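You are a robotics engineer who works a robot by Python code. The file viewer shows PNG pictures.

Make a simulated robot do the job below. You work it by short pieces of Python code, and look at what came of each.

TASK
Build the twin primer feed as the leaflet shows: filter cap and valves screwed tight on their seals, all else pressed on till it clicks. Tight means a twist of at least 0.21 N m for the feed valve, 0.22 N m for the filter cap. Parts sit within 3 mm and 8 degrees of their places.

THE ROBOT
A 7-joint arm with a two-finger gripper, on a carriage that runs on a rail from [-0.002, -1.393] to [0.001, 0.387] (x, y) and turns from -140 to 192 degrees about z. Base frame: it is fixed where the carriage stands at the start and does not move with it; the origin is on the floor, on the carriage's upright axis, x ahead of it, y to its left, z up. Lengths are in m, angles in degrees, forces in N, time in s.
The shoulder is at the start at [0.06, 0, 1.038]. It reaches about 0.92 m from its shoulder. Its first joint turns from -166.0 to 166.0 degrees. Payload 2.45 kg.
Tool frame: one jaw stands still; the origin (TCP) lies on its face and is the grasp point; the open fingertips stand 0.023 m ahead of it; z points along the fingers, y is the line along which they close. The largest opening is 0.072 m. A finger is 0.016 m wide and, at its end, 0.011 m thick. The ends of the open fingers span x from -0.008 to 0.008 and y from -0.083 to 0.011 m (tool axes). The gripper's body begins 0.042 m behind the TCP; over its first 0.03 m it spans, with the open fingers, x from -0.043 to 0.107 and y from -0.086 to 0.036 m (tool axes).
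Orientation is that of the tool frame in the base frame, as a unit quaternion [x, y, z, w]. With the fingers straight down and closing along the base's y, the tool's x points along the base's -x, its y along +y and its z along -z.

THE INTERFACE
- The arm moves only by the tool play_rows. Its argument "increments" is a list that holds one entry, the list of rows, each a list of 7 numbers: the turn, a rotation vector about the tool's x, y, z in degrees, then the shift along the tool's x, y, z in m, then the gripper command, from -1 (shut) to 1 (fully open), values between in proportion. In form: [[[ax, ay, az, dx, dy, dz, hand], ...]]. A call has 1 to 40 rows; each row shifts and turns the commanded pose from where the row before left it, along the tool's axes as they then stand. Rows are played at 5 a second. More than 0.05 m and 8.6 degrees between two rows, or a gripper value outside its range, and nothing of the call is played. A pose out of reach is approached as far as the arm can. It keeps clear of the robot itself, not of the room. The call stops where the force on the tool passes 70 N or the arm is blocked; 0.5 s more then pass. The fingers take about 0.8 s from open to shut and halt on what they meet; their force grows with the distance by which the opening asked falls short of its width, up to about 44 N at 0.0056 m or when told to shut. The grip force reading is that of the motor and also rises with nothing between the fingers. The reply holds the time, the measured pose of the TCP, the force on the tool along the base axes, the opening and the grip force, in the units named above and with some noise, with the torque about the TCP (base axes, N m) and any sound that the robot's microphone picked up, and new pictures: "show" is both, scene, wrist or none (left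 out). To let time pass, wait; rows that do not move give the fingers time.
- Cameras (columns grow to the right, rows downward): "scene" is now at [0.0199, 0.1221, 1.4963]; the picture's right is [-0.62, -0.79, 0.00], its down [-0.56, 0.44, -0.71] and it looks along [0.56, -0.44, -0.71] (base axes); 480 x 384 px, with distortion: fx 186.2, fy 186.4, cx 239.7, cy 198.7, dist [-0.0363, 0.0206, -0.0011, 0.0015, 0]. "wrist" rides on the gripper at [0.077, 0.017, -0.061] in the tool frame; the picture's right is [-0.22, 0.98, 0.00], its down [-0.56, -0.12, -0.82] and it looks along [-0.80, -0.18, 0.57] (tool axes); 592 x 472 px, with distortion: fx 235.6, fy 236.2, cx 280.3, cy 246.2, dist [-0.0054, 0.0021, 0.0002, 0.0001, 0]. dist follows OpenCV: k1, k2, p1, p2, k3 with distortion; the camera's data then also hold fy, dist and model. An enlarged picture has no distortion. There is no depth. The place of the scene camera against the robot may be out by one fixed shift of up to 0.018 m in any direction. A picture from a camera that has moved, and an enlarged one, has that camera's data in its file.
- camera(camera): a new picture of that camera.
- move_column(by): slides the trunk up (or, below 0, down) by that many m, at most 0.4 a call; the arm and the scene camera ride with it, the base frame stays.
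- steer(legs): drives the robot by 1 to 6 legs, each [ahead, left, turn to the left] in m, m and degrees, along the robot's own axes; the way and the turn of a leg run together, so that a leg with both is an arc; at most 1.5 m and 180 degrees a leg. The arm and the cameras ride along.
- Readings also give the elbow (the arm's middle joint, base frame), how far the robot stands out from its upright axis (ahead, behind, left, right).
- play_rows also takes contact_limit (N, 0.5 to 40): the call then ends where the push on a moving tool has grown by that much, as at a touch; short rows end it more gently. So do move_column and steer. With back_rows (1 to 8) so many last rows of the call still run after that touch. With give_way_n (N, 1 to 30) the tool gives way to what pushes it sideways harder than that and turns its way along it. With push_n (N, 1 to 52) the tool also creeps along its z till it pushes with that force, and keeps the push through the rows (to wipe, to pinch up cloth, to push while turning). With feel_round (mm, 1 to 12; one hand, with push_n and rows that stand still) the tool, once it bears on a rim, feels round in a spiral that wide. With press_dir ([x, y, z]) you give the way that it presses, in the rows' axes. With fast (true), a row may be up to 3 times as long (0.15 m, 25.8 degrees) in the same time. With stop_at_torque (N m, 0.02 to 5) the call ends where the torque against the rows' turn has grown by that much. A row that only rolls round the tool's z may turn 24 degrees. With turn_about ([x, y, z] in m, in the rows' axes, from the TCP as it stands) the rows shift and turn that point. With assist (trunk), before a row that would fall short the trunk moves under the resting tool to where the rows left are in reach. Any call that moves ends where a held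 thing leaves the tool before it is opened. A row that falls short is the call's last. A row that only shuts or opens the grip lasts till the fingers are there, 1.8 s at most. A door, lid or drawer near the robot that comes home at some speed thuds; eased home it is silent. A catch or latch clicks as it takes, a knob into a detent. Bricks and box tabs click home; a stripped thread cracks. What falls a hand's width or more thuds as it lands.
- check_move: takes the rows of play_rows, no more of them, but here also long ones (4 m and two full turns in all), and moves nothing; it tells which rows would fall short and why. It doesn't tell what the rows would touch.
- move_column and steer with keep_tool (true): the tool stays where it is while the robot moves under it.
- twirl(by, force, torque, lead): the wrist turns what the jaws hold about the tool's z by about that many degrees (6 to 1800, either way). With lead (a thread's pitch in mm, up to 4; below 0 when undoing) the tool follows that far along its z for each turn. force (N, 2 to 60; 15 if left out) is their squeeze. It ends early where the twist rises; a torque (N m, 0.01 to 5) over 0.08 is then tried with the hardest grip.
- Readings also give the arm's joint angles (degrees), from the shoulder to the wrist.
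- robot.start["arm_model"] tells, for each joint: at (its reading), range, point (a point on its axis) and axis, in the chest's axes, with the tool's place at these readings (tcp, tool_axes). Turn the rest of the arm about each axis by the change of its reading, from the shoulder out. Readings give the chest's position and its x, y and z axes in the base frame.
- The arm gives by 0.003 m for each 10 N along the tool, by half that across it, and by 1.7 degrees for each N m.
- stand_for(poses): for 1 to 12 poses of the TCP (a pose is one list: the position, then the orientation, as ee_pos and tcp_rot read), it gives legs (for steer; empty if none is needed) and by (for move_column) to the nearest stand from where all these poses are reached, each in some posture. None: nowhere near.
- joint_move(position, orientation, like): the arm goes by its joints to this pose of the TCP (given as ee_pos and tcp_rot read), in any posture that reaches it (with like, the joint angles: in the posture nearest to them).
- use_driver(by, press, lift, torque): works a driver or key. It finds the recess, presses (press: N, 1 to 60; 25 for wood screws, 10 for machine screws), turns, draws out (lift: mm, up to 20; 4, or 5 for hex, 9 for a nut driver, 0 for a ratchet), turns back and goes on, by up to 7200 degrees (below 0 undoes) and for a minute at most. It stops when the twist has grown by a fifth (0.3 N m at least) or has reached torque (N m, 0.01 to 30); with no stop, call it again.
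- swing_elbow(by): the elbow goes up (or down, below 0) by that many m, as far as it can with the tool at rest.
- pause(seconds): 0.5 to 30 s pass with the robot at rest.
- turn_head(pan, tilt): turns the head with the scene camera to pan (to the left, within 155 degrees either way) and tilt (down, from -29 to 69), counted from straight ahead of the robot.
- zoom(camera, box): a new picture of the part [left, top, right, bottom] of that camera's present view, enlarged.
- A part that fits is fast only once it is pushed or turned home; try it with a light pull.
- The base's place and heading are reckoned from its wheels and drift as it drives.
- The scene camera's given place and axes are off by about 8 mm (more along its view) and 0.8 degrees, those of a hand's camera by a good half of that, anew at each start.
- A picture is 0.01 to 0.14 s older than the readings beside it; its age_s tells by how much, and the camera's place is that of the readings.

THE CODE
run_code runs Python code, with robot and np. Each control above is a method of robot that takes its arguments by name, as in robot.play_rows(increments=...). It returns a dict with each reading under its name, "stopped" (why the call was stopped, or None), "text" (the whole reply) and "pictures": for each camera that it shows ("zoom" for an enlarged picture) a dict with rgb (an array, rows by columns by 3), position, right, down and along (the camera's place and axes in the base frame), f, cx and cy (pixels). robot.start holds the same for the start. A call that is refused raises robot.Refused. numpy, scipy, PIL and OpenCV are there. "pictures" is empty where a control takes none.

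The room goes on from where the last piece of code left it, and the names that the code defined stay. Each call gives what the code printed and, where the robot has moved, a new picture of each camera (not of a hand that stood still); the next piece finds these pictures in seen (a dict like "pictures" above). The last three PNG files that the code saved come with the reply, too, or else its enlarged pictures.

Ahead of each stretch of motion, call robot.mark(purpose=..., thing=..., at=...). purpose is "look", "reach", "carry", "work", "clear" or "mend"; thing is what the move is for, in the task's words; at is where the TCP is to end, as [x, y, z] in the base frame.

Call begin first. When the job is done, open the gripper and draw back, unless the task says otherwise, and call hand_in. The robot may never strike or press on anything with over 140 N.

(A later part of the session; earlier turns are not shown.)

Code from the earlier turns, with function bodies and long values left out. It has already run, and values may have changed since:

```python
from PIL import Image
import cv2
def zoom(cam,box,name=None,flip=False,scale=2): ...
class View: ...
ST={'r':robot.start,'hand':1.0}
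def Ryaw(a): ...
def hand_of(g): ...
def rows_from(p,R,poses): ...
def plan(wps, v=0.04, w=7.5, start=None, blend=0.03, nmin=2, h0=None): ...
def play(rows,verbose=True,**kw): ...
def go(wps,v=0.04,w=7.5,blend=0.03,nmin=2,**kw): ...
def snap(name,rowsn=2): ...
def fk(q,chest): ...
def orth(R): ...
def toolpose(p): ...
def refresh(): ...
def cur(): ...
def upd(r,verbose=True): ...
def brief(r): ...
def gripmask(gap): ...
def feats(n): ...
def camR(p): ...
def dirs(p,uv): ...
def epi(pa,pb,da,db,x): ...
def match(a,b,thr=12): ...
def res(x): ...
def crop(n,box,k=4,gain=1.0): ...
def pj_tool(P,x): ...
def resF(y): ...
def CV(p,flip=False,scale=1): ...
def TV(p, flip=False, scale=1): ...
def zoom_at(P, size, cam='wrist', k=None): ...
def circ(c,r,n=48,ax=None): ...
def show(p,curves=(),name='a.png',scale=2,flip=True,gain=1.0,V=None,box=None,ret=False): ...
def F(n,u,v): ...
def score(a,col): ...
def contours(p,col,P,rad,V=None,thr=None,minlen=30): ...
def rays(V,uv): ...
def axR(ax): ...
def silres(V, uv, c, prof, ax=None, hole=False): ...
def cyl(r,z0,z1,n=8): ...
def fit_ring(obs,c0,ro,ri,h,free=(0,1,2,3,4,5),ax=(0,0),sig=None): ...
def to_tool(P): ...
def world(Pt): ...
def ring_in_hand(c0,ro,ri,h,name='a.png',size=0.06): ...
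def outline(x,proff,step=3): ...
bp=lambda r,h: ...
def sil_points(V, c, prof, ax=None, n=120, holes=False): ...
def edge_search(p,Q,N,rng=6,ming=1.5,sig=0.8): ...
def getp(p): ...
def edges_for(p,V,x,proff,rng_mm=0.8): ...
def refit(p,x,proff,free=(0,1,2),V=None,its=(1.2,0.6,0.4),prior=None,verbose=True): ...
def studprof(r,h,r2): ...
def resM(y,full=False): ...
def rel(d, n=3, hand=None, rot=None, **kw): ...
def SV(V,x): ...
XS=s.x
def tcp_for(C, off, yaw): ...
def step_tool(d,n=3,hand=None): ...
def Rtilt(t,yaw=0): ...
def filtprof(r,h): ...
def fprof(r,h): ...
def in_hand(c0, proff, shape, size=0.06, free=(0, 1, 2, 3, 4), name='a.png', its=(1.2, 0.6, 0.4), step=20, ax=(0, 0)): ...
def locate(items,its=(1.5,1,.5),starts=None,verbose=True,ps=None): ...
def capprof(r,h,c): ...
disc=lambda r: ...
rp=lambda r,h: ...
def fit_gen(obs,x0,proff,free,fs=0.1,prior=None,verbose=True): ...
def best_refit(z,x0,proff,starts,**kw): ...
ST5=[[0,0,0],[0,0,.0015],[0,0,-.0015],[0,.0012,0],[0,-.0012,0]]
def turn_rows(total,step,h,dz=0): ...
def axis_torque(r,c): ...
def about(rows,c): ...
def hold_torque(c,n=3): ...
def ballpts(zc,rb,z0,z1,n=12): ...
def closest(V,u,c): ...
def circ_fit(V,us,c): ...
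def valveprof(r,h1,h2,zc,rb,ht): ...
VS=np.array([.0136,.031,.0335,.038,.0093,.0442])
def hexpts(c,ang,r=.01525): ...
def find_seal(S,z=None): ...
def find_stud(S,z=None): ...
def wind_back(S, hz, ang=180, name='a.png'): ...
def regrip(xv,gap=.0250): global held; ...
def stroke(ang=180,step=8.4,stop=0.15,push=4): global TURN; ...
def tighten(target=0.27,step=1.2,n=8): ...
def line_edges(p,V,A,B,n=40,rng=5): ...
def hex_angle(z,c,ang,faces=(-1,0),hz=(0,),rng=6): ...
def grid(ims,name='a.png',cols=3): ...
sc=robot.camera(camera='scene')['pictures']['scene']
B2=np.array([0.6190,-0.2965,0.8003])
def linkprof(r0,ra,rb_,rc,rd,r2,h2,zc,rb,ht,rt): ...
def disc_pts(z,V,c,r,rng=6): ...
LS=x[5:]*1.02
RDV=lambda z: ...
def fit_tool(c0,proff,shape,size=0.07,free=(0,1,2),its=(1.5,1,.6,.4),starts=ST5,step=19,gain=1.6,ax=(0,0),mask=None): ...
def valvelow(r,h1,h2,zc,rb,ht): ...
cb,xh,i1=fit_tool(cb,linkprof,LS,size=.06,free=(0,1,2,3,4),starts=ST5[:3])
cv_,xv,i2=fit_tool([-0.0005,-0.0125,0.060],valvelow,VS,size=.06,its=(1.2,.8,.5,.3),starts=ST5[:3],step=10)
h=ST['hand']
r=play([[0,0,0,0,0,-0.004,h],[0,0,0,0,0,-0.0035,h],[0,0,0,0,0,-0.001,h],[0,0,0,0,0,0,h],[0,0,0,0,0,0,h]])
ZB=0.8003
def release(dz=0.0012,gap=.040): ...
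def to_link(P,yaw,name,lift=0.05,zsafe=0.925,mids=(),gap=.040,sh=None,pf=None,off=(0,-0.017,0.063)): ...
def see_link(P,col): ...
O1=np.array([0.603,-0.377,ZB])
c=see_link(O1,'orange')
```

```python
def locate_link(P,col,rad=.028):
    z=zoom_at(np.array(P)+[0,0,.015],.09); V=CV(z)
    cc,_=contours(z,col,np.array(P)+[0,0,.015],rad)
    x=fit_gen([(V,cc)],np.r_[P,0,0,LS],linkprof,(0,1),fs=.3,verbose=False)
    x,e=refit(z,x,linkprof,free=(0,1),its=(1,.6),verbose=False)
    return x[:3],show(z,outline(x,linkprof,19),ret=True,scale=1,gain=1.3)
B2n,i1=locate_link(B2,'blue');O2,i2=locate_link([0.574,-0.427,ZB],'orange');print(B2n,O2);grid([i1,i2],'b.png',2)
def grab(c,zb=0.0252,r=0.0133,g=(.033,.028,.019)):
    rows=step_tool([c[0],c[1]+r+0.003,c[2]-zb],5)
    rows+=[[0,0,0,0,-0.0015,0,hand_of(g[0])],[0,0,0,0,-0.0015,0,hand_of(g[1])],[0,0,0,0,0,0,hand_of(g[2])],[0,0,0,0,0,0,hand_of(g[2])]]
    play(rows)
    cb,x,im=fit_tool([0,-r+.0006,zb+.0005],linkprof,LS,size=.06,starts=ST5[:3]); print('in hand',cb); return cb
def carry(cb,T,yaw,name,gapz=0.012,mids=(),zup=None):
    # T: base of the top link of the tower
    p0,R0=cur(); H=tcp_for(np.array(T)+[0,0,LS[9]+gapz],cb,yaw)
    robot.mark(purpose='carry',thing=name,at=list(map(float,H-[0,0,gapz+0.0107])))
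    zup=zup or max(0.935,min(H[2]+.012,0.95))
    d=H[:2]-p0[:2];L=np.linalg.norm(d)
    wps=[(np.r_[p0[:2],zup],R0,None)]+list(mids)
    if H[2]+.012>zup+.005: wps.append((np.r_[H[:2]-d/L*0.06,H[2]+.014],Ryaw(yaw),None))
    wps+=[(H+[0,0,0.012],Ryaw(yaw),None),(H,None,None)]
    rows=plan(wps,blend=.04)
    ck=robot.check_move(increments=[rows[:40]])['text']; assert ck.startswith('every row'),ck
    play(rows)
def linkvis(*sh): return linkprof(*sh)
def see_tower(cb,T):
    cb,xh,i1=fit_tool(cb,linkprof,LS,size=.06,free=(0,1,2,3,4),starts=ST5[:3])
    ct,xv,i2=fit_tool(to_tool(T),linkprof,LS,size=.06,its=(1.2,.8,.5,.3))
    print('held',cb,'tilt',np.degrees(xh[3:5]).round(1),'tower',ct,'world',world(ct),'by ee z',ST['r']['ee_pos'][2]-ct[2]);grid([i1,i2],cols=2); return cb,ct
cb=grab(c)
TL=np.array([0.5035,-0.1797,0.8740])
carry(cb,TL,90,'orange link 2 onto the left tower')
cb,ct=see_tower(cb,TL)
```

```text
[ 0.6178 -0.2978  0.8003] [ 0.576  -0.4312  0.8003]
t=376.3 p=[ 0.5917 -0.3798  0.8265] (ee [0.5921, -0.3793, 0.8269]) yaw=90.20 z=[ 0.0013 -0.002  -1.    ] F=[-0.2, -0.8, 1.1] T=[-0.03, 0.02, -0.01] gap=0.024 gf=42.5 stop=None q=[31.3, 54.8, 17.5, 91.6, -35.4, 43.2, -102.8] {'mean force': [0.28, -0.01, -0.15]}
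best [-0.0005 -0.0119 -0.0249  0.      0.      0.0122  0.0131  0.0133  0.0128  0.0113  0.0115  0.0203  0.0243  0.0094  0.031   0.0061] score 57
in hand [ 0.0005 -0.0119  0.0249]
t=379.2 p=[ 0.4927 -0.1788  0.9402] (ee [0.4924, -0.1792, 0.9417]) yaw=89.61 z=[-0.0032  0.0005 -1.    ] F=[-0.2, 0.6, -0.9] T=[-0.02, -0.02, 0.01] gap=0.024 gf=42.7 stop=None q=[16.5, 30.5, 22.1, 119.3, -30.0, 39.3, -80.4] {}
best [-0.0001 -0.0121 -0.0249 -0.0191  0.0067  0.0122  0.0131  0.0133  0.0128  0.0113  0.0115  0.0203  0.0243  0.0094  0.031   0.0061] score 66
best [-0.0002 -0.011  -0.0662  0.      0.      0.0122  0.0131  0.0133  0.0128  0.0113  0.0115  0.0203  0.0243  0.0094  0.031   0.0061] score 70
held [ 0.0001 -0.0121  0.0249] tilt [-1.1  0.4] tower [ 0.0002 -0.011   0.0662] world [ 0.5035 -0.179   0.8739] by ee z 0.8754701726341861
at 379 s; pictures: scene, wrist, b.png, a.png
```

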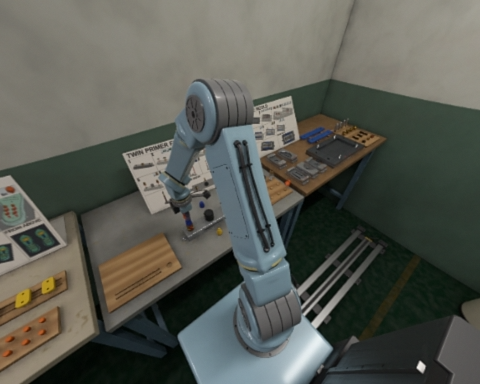

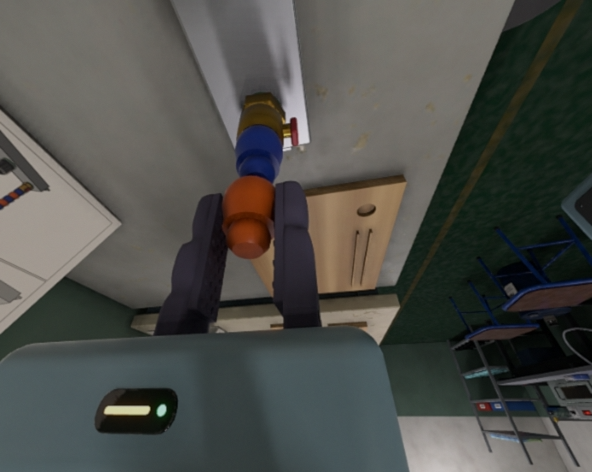

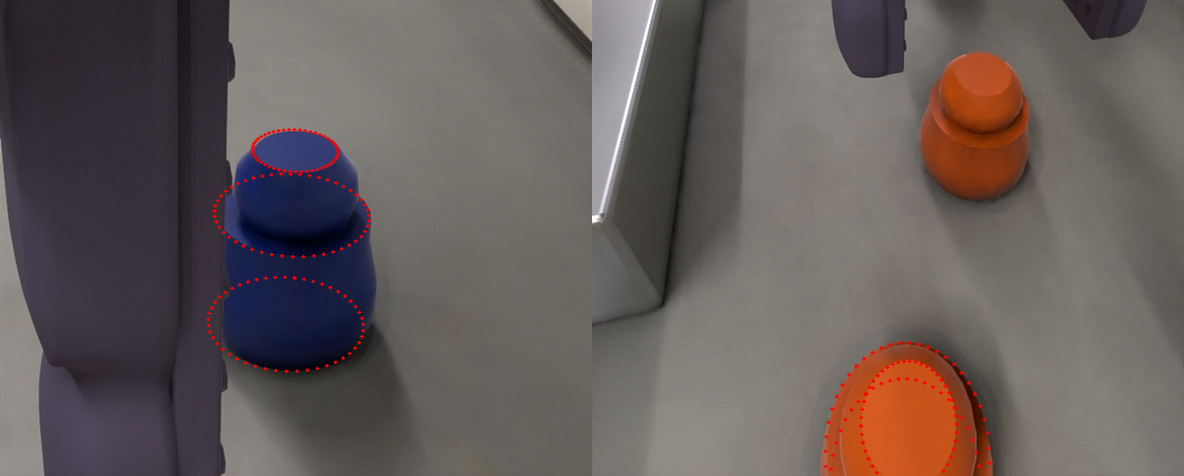

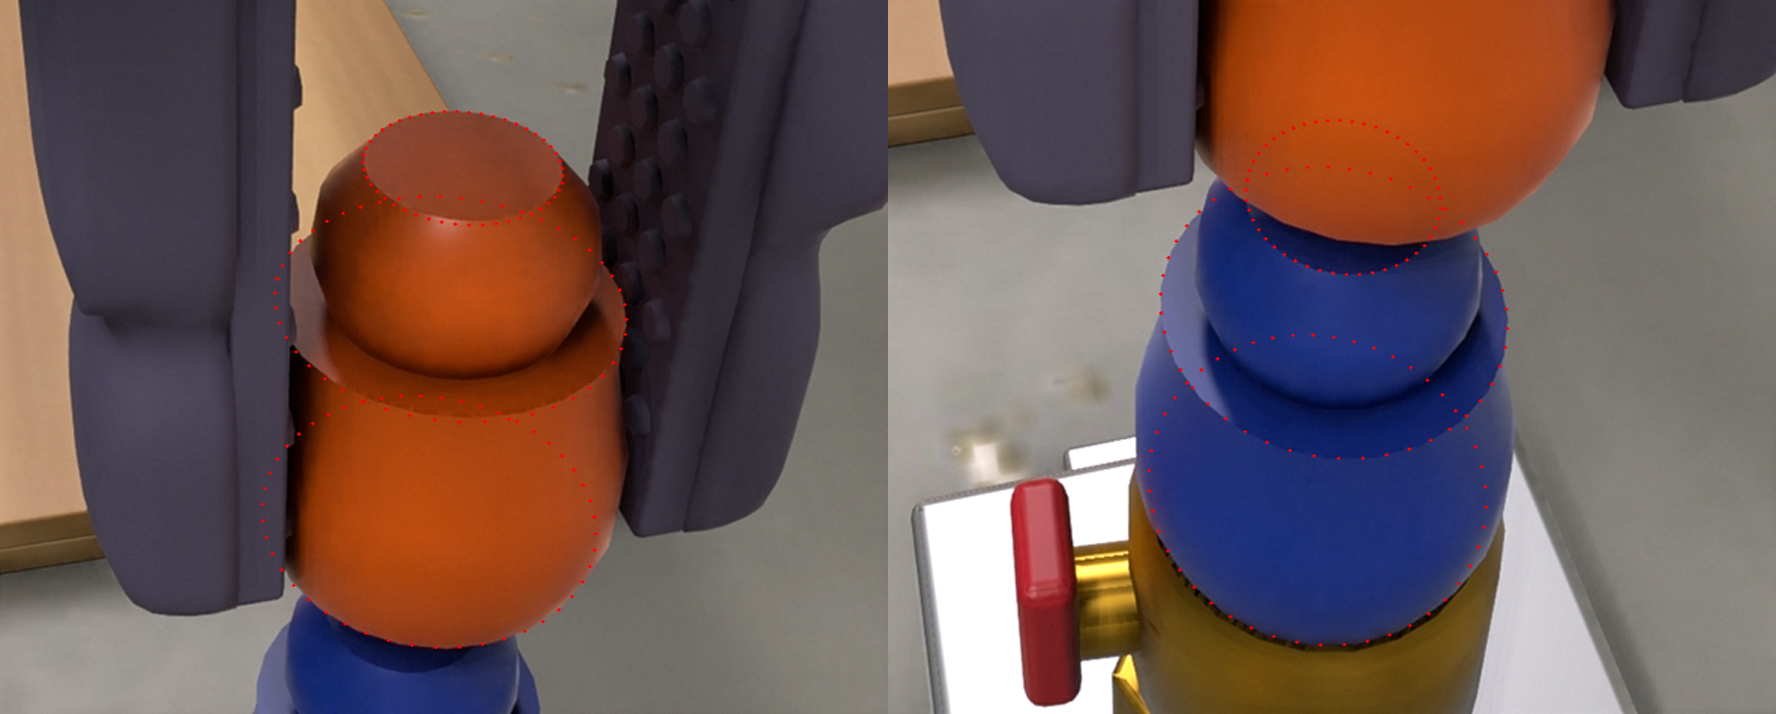

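```python
def press(cb,ct,name,top=None,force=22,n=5,depth=0.0107,enter=0.0005):
    top=LS[9] if top is None else top
    gap=ct[2]-top-cb[2]; d=ct[:2]-cb[:2]; h=ST['hand']
    robot.mark(purpose='work',thing='press '+name+' home',at=list(map(float,world([d[0],d[1],gap+depth]))))
    e0=np.array(ST['r']['ee_pos'])
    g=gap+enter
    r=play([[0,0,0,d[0]*.6,d[1]*.6,g*.35,h],[0,0,0,d[0]*.4,d[1]*.4,g*.4,h],[0,0,0,0,0,g*.25,h]])
    comp=cur()[1].T@np.array([-1,0,0.])*0.0007/22*force
    r=play([[0,0,0,0,0,0,h],[0,0,0,comp[0]*.5,comp[1]*.5,0,h],[0,0,0,comp[0]*.5,comp[1]*.5,0,h]]+[[0,0,0,0,0,0,h]]*(n-3),push_n=force)
    print('sunk',e0[2]-r['ee_pos'][2],'expected',gap+depth,'heard',r.get('heard')); ST['comp']=comp
    return r
def pull(name,f=4):
    r=ST['r'];h=ST['hand'];F_=r['wrist_force'][2];d=(F_+f)*0.000372;comp=ST.get('comp',np.zeros(3))
    robot.mark(purpose='work',thing='light pull on '+name,at=list(map(float,cur()[0])))
    z0=r['ee_pos'][2]
    r=play([[0,0,0,-comp[0]*.5,-comp[1]*.5,-d*.45,h],[0,0,0,-comp[0]*.5,-comp[1]*.5,-d*.4,h],[0,0,0,0,0,-d*.15,h],[0,0,0,0,0,0,h],[0,0,0,0,0,0,h]])
    print('pull',r.get('mean force'),'rise',r['ee_pos'][2]-z0,'heard',r.get('heard')); return r
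r=press(cb,ct,'orange link 2')
if r.get('heard'): pull('orange link 2')
z=zoom_at(world([0,-.012,.025]),.07);Image.fromarray(z['rgb'][::-1,::-1]).resize((888,708)).save('a.png')
```

```text
t=380.2 p=[ 0.4912 -0.1777  0.9306] (ee [0.4918, -0.1784, 0.9305]) yaw=89.71 z=[-0.0058  0.0014 -1.    ] F=[0.5, -0.5, -0.9] T=[-0.02, -0.02, 0.0] gap=0.024 gf=42.7 stop=None q=[15.9, 31.5, 21.3, 119.8, -30.4, 37.5, -79.1] {}
t=381.5 p=[ 0.4911 -0.1796  0.9205] (ee [0.4911, -0.1785, 0.9216]) yaw=89.67 z=[ 0.0017 -0.0013 -1.    ] F=[-1.4, -0.2, 12.9] T=[-0.02, -0.11, 0.02] gap=0.024 gf=42.1 stop=None q=[15.2, 32.6, 20.4, 120.3, -30.8, 35.3, -77.7] {'mean force': [-1.83, 0.04, 13.34], 'heard': 'snap'}
sunk 0.020100000000000007 expected 0.02096585495180684 heard snap
t=382.6 p=[ 0.4912 -0.1796  0.9206] (ee [0.4911, -0.1785, 0.9216]) yaw=89.67 z=[ 0.0019 -0.0007 -1.    ] F=[0.7, 0.4, -2.9] T=[0.01, 0.0, 0.01] gap=0.024 gf=42.5 stop=None q=[15.3, 32.5, 20.5, 120.4, -30.7, 35.2, -77.6] {'mean force': [0.26, -0.04, -3.31]}
pull [0.26, -0.04, -3.31] rise 0.0 heard None
at 383 s; pictures: scene, wrist, a.png
```

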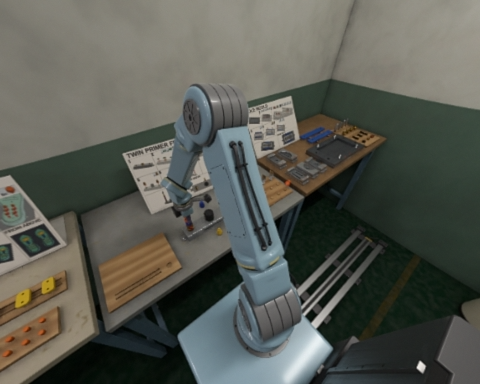

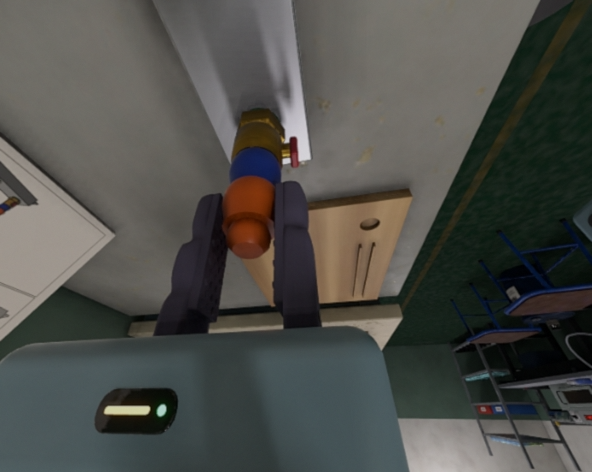

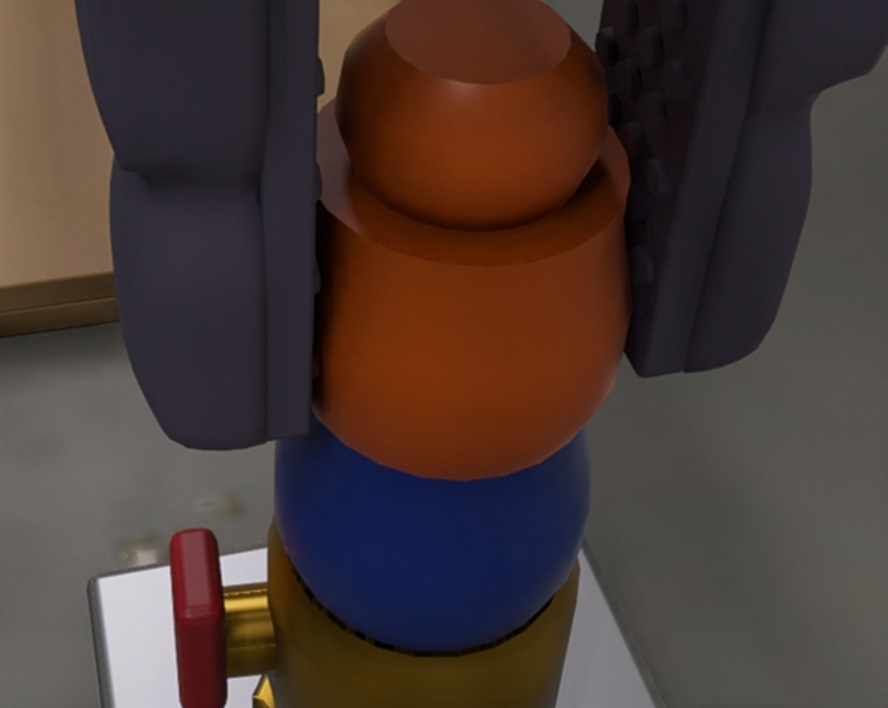

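```python
Vs=SV(View(sc),XS) if not isinstance(SV,np.ndarray) else None
A=np.array([0.7225,-0.073,ZB]);Bq=np.array([0.686,-0.491,ZB]);u=(Bq-A)/np.linalg.norm(Bq-A);nb=np.array([-u[1],u[0],0])
d=Vs.ray(368/3,461/3);t=((A-Vs.o)@u)/(d@u);TLc=Vs.o+t*d;print('top left',TLc,'back',(TLc-A)@nb,'lean deg',np.degrees(np.arctan2((TLc-A)@nb,TLc[2]-ZB)), Vs.proj(A)*3)
assert (TLc-A)@nb>0.05
robot.mark(purpose='clear',thing='orange link 2',at=list(map(float,cur()[0]+[-.004,0,.05])))
release()
B2=np.array([0.6185,-0.2970,ZB])
to_link(B2,90,'blue link 3 for the left tower',zsafe=.93)
c=see_link(B2,'blue')
```

```text
top left [ 0.4379 -0.0481  1.4249] back -0.2856908461342884 lean deg -24.580887532101748 [[ 911.2071 1288.4018]]
Traceback (most recent call last):
  File "code121", line 4, in <module>
    assert (TLc-A)@nb>0.05
           ^^^^^^^^^^^^^^^
AssertionError
at 383 s; pictures: none, as the robot has not moved
```

```python
d=Vs.ray(368/3*2,461/3*2);t=((A-Vs.o)@u)/(d@u);TLc=Vs.o+t*d;print('top left',TLc,'back',(TLc-A)@nb,'lean deg',np.degrees(np.arctan2((TLc-A)@nb,TLc[2]-ZB)))
assert (TLc-A)@nb>0.05 and TLc[2]<1.2
robot.mark(purpose='clear',thing='orange link 2',at=list(map(float,cur()[0]+[-.004,0,.05])))
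release()
B2=np.array([0.6185,-0.2970,ZB])
to_link(B2,90,'blue link 3 for the left tower',zsafe=.93)
c=see_link(B2,'blue')
```

```text
top left [ 0.8639 -0.0853  1.0678] back 0.14191049868185432 lean deg 27.95054608746866
t=383.6 p=[ 0.4877 -0.1798  0.9208] (ee [0.4873, -0.1787, 0.9211]) yaw=89.69 z=[ 0.0017 -0.0005 -1.    ] F=[0.1, 0.8, -0.3] T=[0.02, 0.0, -0.04] gap=0.038 gf=0.1 stop=None q=[15.3, 32.1, 20.5, 121.1, -30.7, 34.8, -77.4] {}
t=386.0 p=[ 0.6018 -0.2959  0.8621] (ee [0.6022, -0.2956, 0.8647]) yaw=90.07 z=[-0.0024  0.0011 -1.    ] F=[-0.3, -0.4, -0.1] T=[0.0, -0.04, -0.02] gap=0.0391 gf=0.0 stop=None q=[24.0, 50.0, 18.8, 94.8, -34.7, 45.5, -95.5] {}
best [-0.0001 -0.0161 -0.0626  0.      0.      0.0122  0.0131  0.0133  0.0128  0.0113  0.0115  0.0203  0.0243  0.0094  0.031   0.0061] score 77
tool [ 0.0001 -0.0161  0.0626] world [ 0.6177 -0.296   0.7995] by ee z 0.8021021728105618
at 386 s; pictures: scene, wrist, a.png
```

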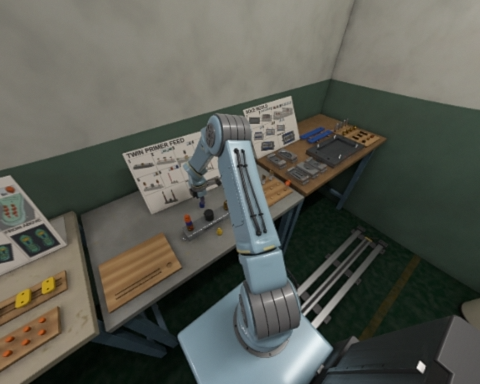

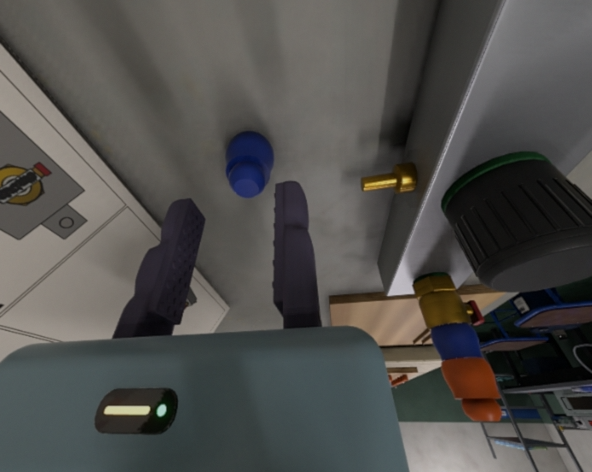

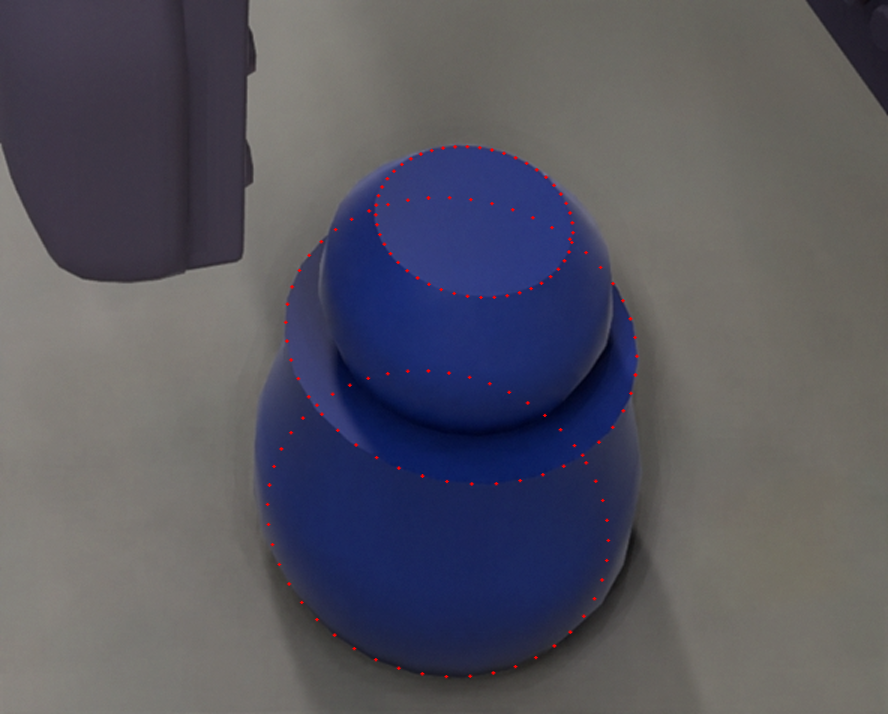

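```python
PITCH=0.0205
def tower_view(xy,n,name='b.png',extra=()):
    P=np.r_[xy,0.8737]; z=zoom_at(P+[0,0,n*PITCH/2],max(.1,n*PITCH*2.2))
    out=[]
    x0=np.r_[P+[0,0,(n-1)*PITCH],0,0,LS]
    cur_=[circ(np.r_[xy,0.8402+.0335],.0123)]+[circ(P+[0,0,i*PITCH+LS[6]],LS[5]) for i in range(n)]+[circ(P+[0,0,(n-1)*PITCH+LS[9]],LS[10])]
    show(z,cur_,name=name,gain=1.5,scale=1.5)
tower_view([0.5035,-0.1795],2)
cb=grab(c)
TL=np.array([0.5035,-0.1793,0.8740+PITCH])
carry(cb,TL,90,'blue link 3 onto the left tower')
cb,ct=see_tower(cb,TL)
```

```text
t=388.2 p=[ 0.6041 -0.2957  0.8248] (ee [0.6049, -0.2954, 0.8261]) yaw=89.97 z=[-0.0007  0.0033 -1.    ] F=[-0.3, 0.9, -0.8] T=[0.02, 0.01, 0.01] gap=0.025 gf=42.0 stop=None q=[23.0, 54.0, 17.5, 94.0, -35.1, 41.6, -93.2] {'mean force': [0.07, 0.45, -0.41]}
best [-0.0013 -0.0129 -0.0248  0.      0.      0.0122  0.0131  0.0133  0.0128  0.0113  0.0115  0.0203  0.0243  0.0094  0.031   0.0061] score 72
in hand [ 0.0013 -0.0129  0.0248]
t=390.7 p=[ 0.4924 -0.1789  0.9636] (ee [0.4924, -0.1788, 0.9622]) yaw=89.95 z=[-0.0001  0.0024 -1.    ] F=[0.4, 0.1, -0.4] T=[-0.05, 0.0, 0.02] gap=0.025 gf=43.2 stop=None q=[18.1, 28.1, 23.9, 118.5, -29.3, 43.0, -83.3] {}
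best [-0.0014 -0.0128 -0.0246 -0.0126  0.0064  0.0122  0.0131  0.0133  0.0128  0.0113  0.0115  0.0203  0.0243  0.0094  0.031   0.0061] score 68
best [-0.0001 -0.0112 -0.0677  0.      0.      0.0122  0.0131  0.0133  0.0128  0.0113  0.0115  0.0203  0.0243  0.0094  0.031   0.0061] score 69
held [ 0.0014 -0.0128  0.0246] tilt [-0.7  0.4] tower [ 0.0001 -0.0112  0.0677] world [ 0.5036 -0.1788  0.8959] by ee z 0.8945344065377334
at 391 s; pictures: scene, wrist, b.png, a.png
```

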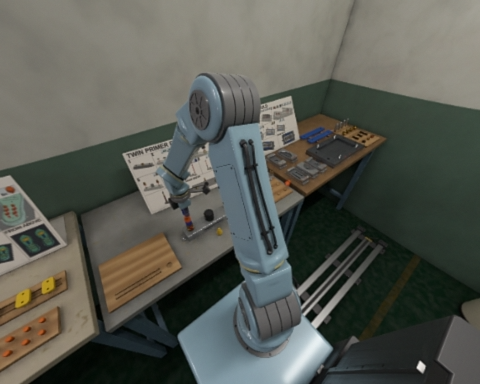

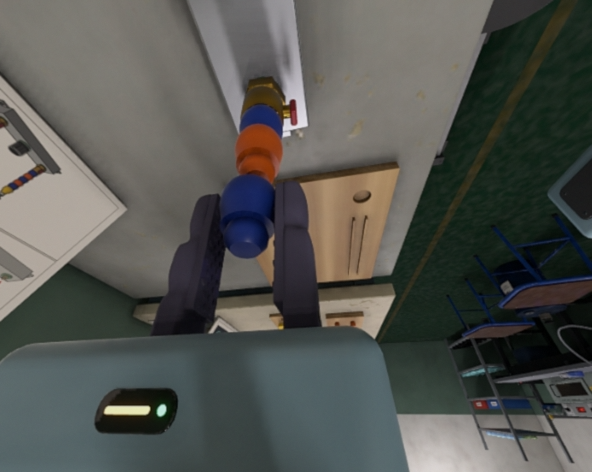

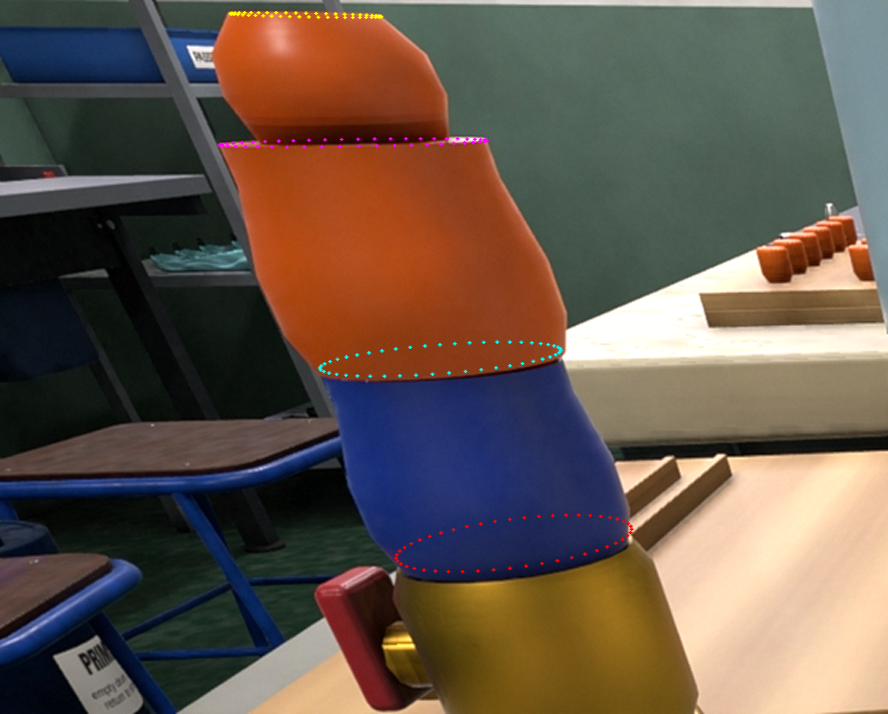

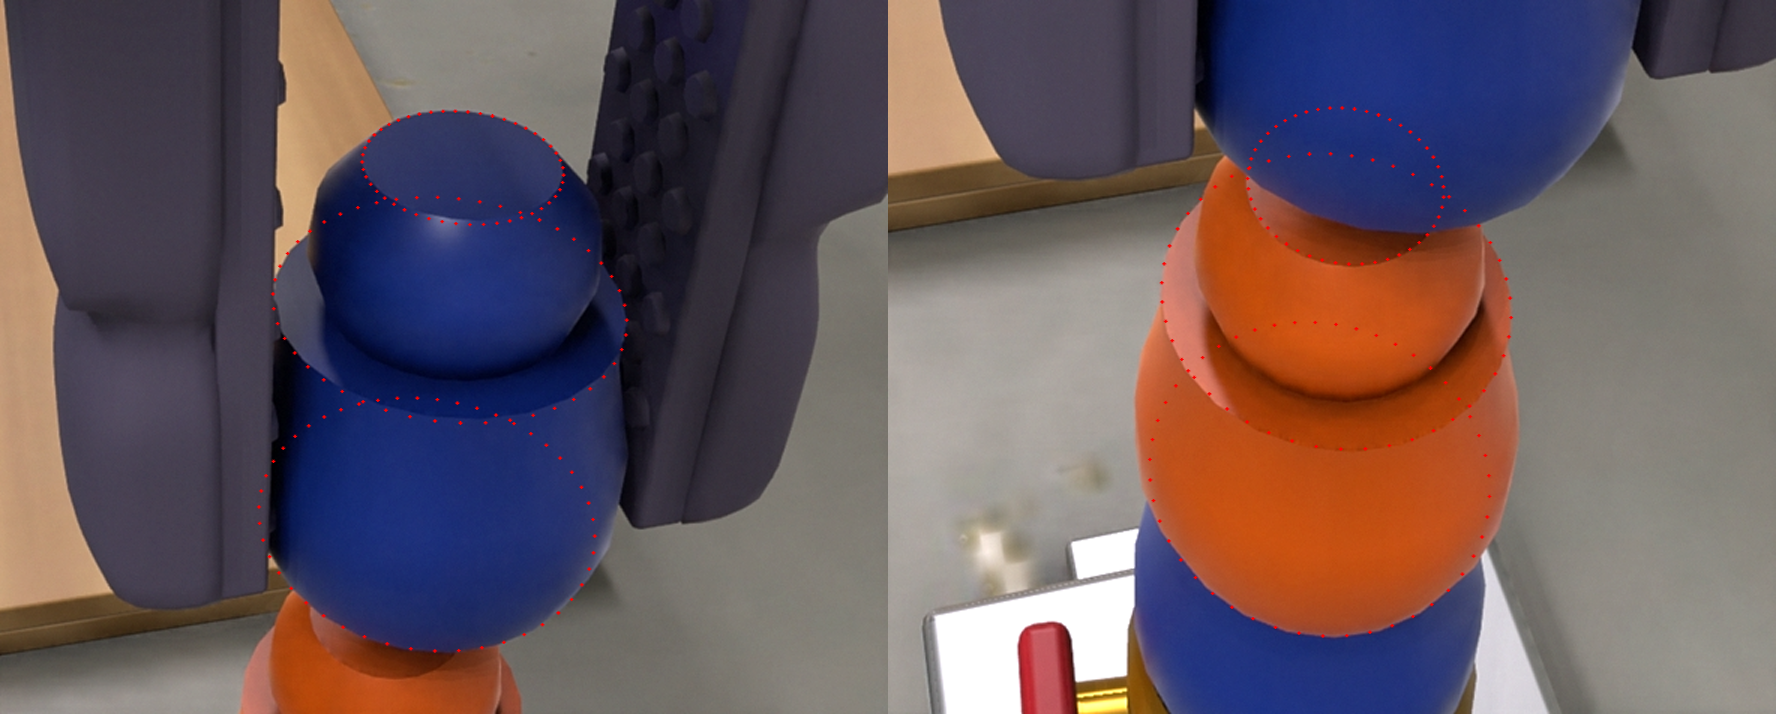

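```python
PITCH=0.021
r=press(cb,ct,'blue link 3',depth=.0102)
if r.get('heard'): pull('blue link 3')
z=zoom_at(world([0,-.012,.025]),.07);Image.fromarray(z['rgb'][::-1,::-1]).resize((888,708)).save('a.png')
```

```text
t=391.8 p=[ 0.4882 -0.1774  0.951 ] (ee [0.4887, -0.1758, 0.9517]) yaw=90.11 z=[-0.0026  0.0004 -1.    ] F=[0.0, -0.4, 0.6] T=[0.01, 0.01, 0.01] gap=0.025 gf=42.9 stop=None q=[17.3, 29.1, 23.1, 119.6, -29.7, 40.5, -81.4] {}
t=393.1 p=[ 0.4906 -0.1777  0.9416] (ee [0.4887, -0.1771, 0.9424]) yaw=89.99 z=[ 0.0082  0.0003 -1.    ] F=[0.8, -0.8, 12.7] T=[-0.03, -0.16, -0.03] gap=0.025 gf=42.8 stop=None q=[16.5, 30.1, 22.2, 120.2, -30.2, 38.1, -79.6] {'mean force': [0.65, -0.24, 14.28], 'heard': 'snap'}
sunk 0.01980000000000004 expected 0.022262460827885737 heard snap
t=394.1 p=[ 0.4893 -0.1779  0.9418] (ee [0.4889, -0.1772, 0.9425]) yaw=89.93 z=[ 0.0028 -0.0002 -1.    ] F=[2.5, -0.3, -2.4] T=[0.0, -0.08, -0.01] gap=0.025 gf=42.9 stop=None q=[16.7, 30.1, 22.4, 120.1, -30.1, 38.6, -80.0] {'mean force': [2.77, -0.7, -2.57]}
pull [2.77, -0.7, -2.57] rise 9.999999999998899e-05 heard None
at 394 s; pictures: scene, wrist, a.png
```

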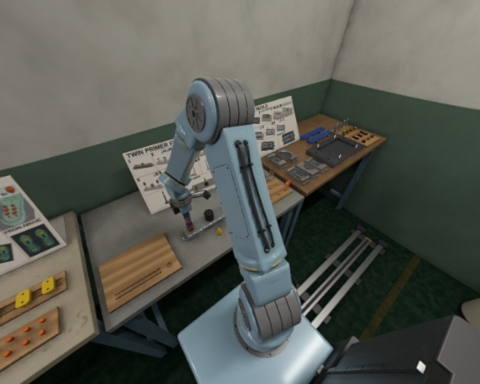

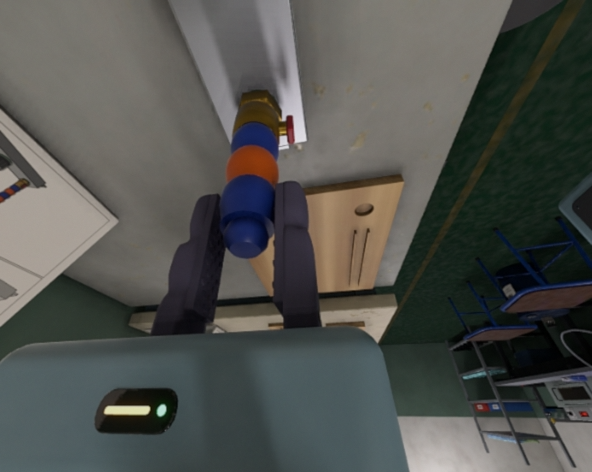

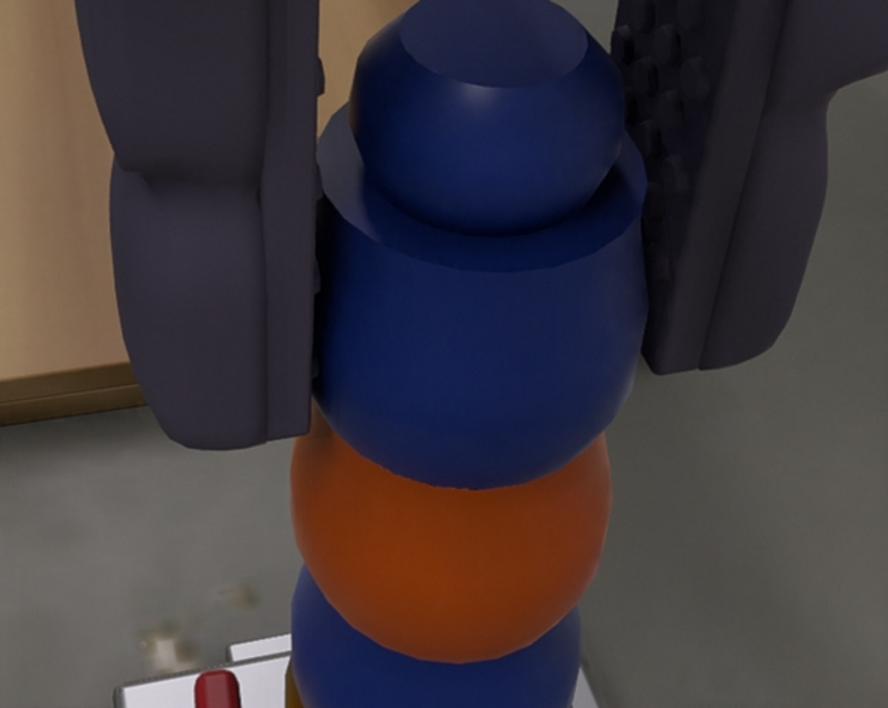

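```python
robot.mark(purpose='clear',thing='blue link 3',at=list(map(float,cur()[0]+[-.004,0,.05])))
release(dz=.0008)
O2=np.array([0.576,-0.431,ZB])
to_link(O2,68,'orange link 4 for the left tower',zsafe=.935)
c=see_link(O2,'orange')
print('right valve in tool',to_tool([0.503,-0.3696,.88]))
tower_view([0.5035,-0.1795],3)
B3,i1=locate_link([0.646,-0.464,ZB],'blue');print(B3);grid([i1],'c.png')
```

```text
t=394.8 p=[ 0.4867 -0.1761  0.9425] (ee [0.4855, -0.1778, 0.9442]) yaw=89.91 z=[-0.0026 -0.0067 -1.    ] F=[0.2, -0.2, -0.5] T=[0.0, 0.01, 0.02] gap=0.0382 gf=0.0 stop=None q=[16.4, 29.7, 22.2, 120.5, -30.3, 38.9, -79.7] {}
t=397.8 p=[ 0.5594 -0.4227  0.8612] (ee [0.56, -0.4229, 0.862]) yaw=68.53 z=[-0.0017  0.0028 -1.    ] F=[-0.2, 0.6, 0.6] T=[0.0, 0.04, -0.05] gap=0.0398 gf=0.1 stop=None q=[34.9, 49.5, 14.2, 94.6, -28.8, 44.4, -92.0] {}
best [-0.002  -0.0176 -0.0611  0.      0.      0.0122  0.0131  0.0133  0.0128  0.0113  0.0115  0.0203  0.0243  0.0094  0.031   0.0061] score 75
tool [ 0.002  -0.0176  0.0611] world [ 0.5749 -0.4309  0.8001] by ee z 0.8008931008626632
right valve in tool [-0.0288  0.072  -0.0185]
[ 0.6457 -0.4639  0.8003]
at 398 s; pictures: scene, wrist, a.png, b.png, c.png
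```

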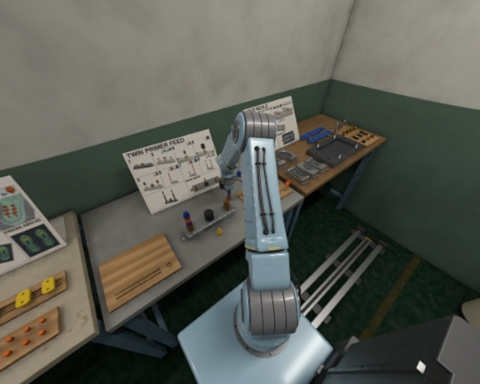

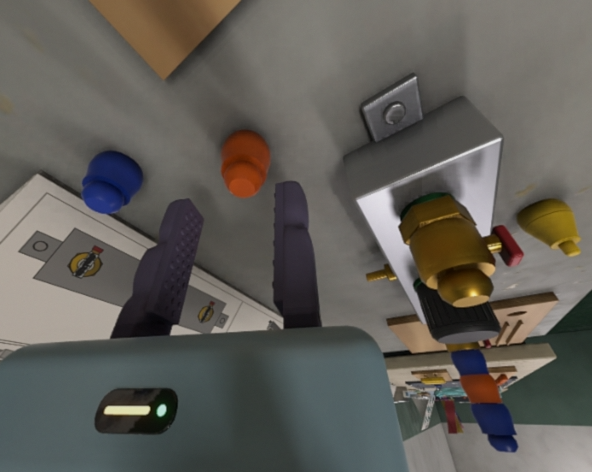

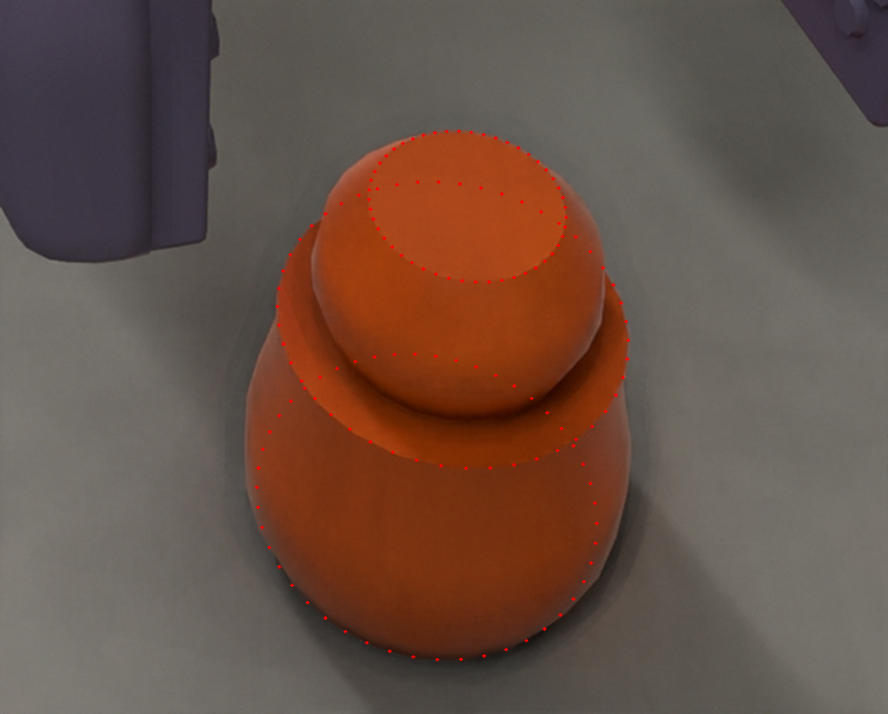

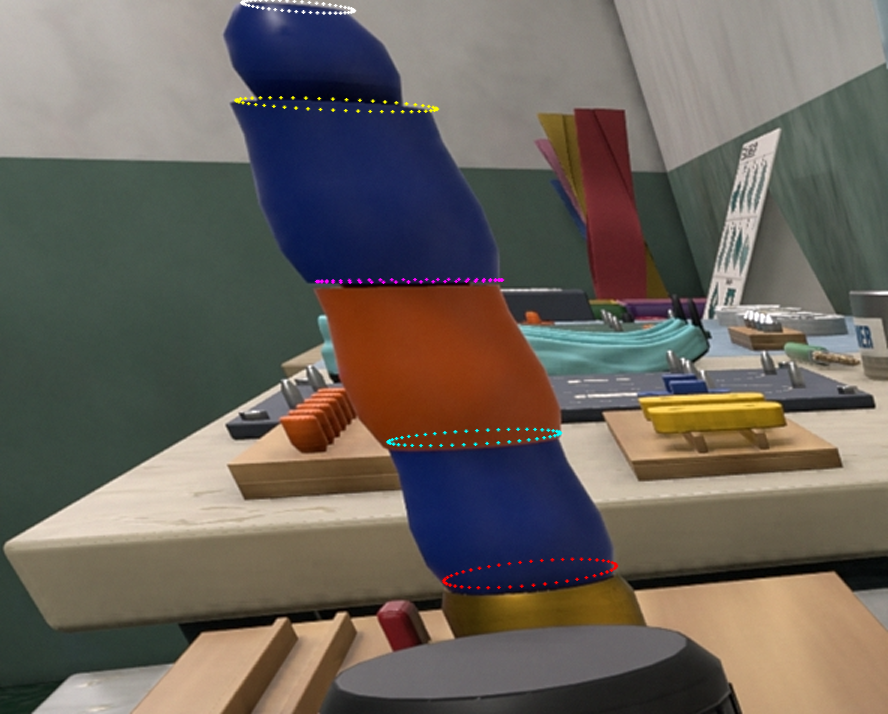

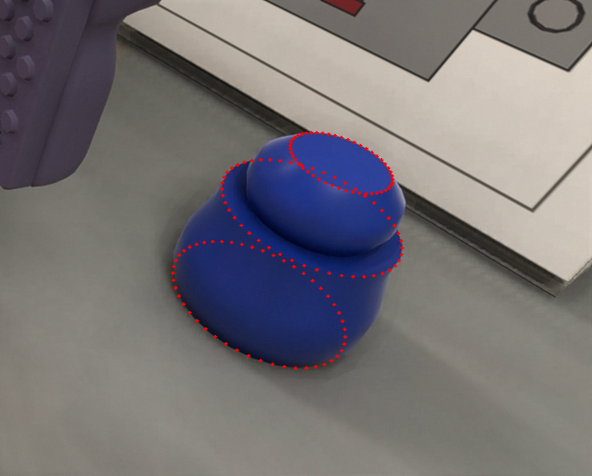

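```python
snap('s16',3)
zn=zoom_at([0.431,-0.277,0.817],.06);ZN=[zn]
z1=zoom('wrist',[35,215,134,294]);z2=zoom('wrist',[160,270,259,349])
grid([cv2.resize(z['rgb'][::-1,::-1],None,fx=1.4,fy=1.4,interpolation=cv2.INTER_CUBIC) for z in (zn,z1,z2)],'a.png',2)
```

```text
at 398 s; pictures: a.png
```

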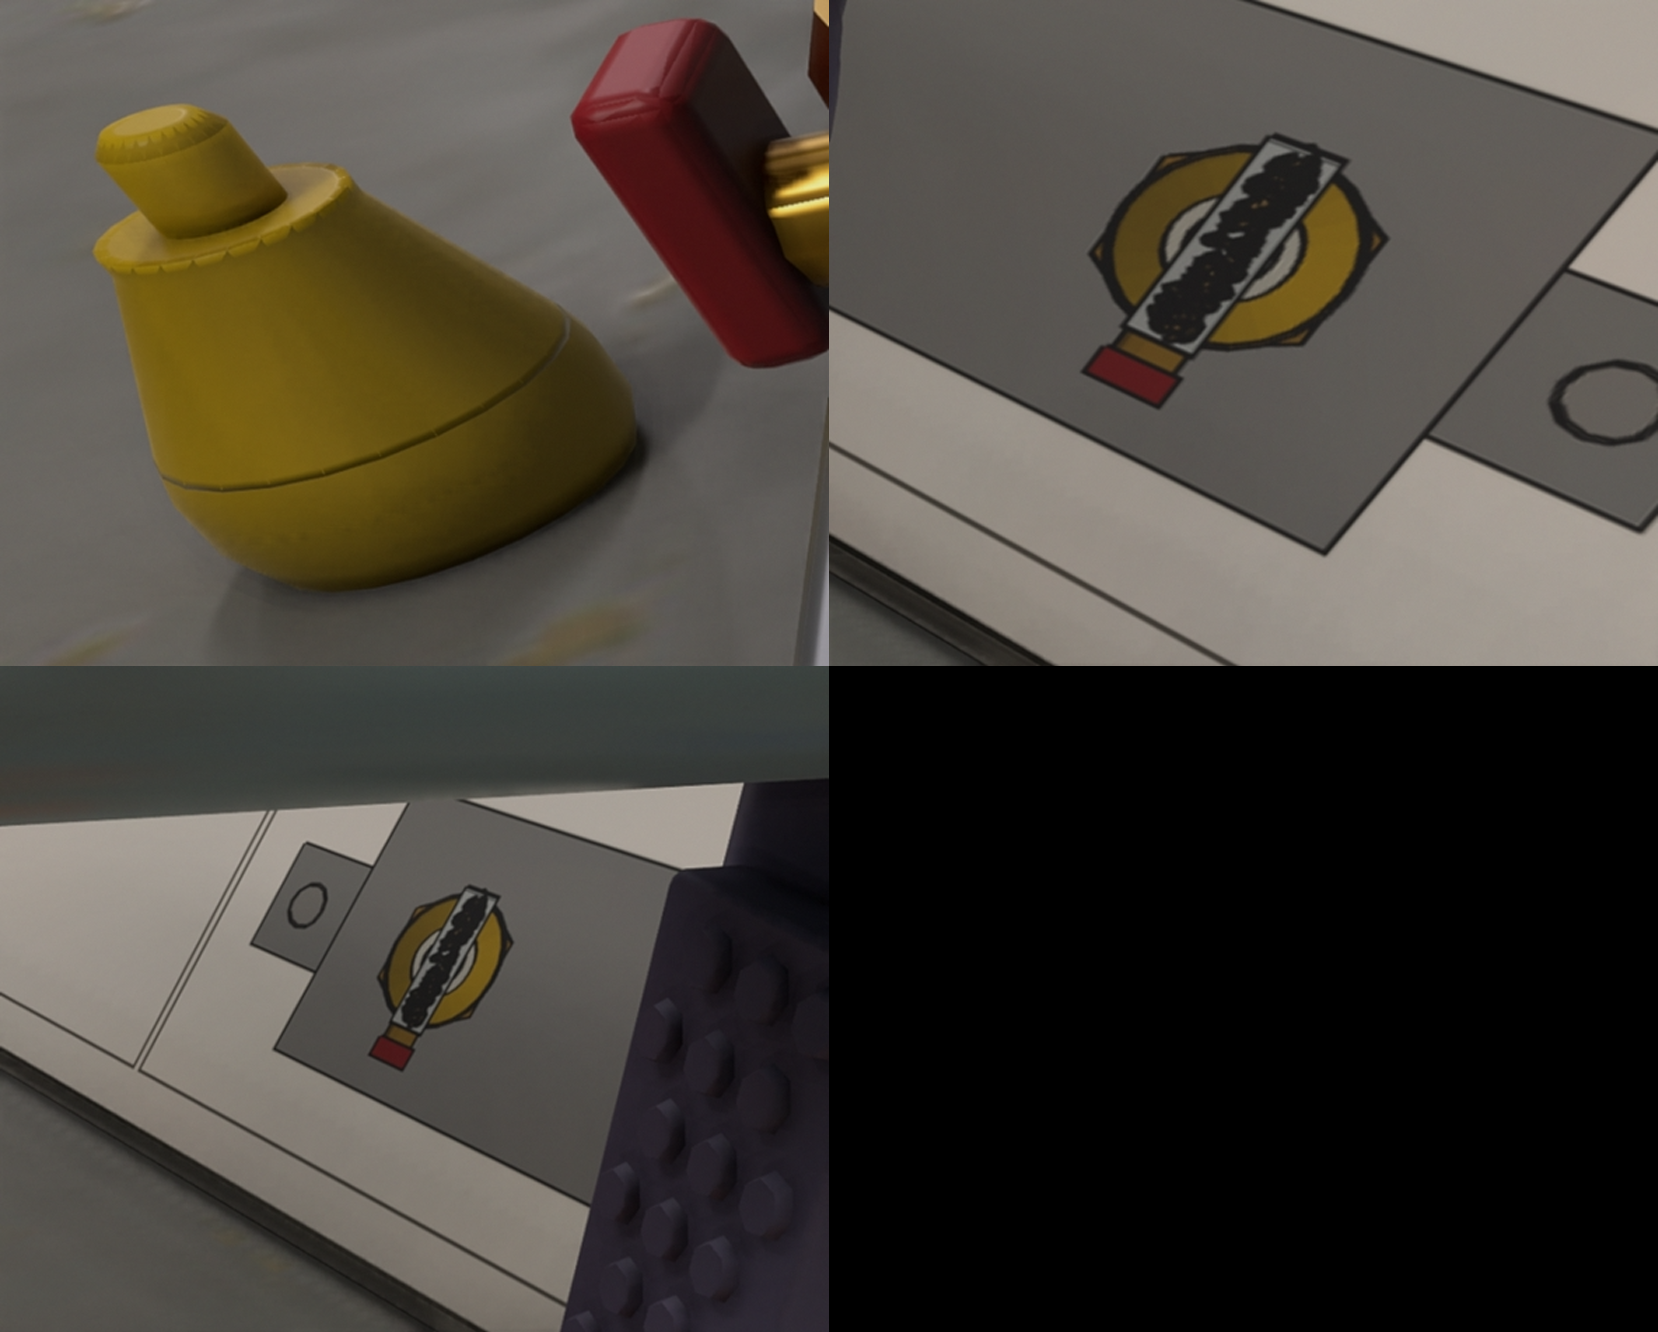

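```python
ZL=[z1,z2]
cb=grab(c,zb=.0256)
TL=np.array([0.5032,-0.1790,0.8742+2*PITCH])
carry(cb,TL,80,'orange link 4 onto the left tower')
cb,ct=see_tower(cb,TL)
```

```text
t=400.1 p=[ 0.5639 -0.4284  0.8265] (ee [0.5638, -0.4256, 0.8271]) yaw=68.13 z=[-0.003   0.0037 -1.    ] F=[0.6, 0.0, -0.5] T=[-0.02, -0.02, -0.01] gap=0.0254 gf=38.1 stop=None q=[34.4, 53.7, 13.2, 93.1, -28.9, 41.2, -90.4] {'mean force': [0.15, 0.05, 0.09]}
best [ 0.0004 -0.0129 -0.0255  0.      0.      0.0122  0.0131  0.0133  0.0128  0.0113  0.0115  0.0203  0.0243  0.0094  0.031   0.0061] score 70
in hand [-0.0004 -0.0129  0.0255]
t=403.2 p=[ 0.4881 -0.175   0.9843] (ee [0.4867, -0.1751, 0.9832]) yaw=80.05 z=[ 0.0039 -0.0023 -1.    ] F=[-0.6, 0.3, -0.6] T=[0.0, -0.01, -0.03] gap=0.0251 gf=42.8 stop=None q=[16.8, 25.1, 22.5, 118.4, -26.9, 45.3, -76.2] {}
best [ 0.0002 -0.0127 -0.0254 -0.0028  0.0001  0.0122  0.0131  0.0133  0.0128  0.0113  0.0115  0.0203  0.0243  0.0094  0.031   0.0061] score 69
best [-0.0003 -0.0147 -0.0668  0.      0.      0.0122  0.0131  0.0133  0.0128  0.0113  0.0115  0.0203  0.0243  0.0094  0.031   0.0061] score 79
held [-0.0002 -0.0127  0.0254] tilt [-0.2  0. ] tower [ 0.0003 -0.0147  0.0668] world [ 0.5029 -0.178   0.9176] by ee z 0.9164110559427645
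at 403 s; pictures: scene, wrist, a.png
```

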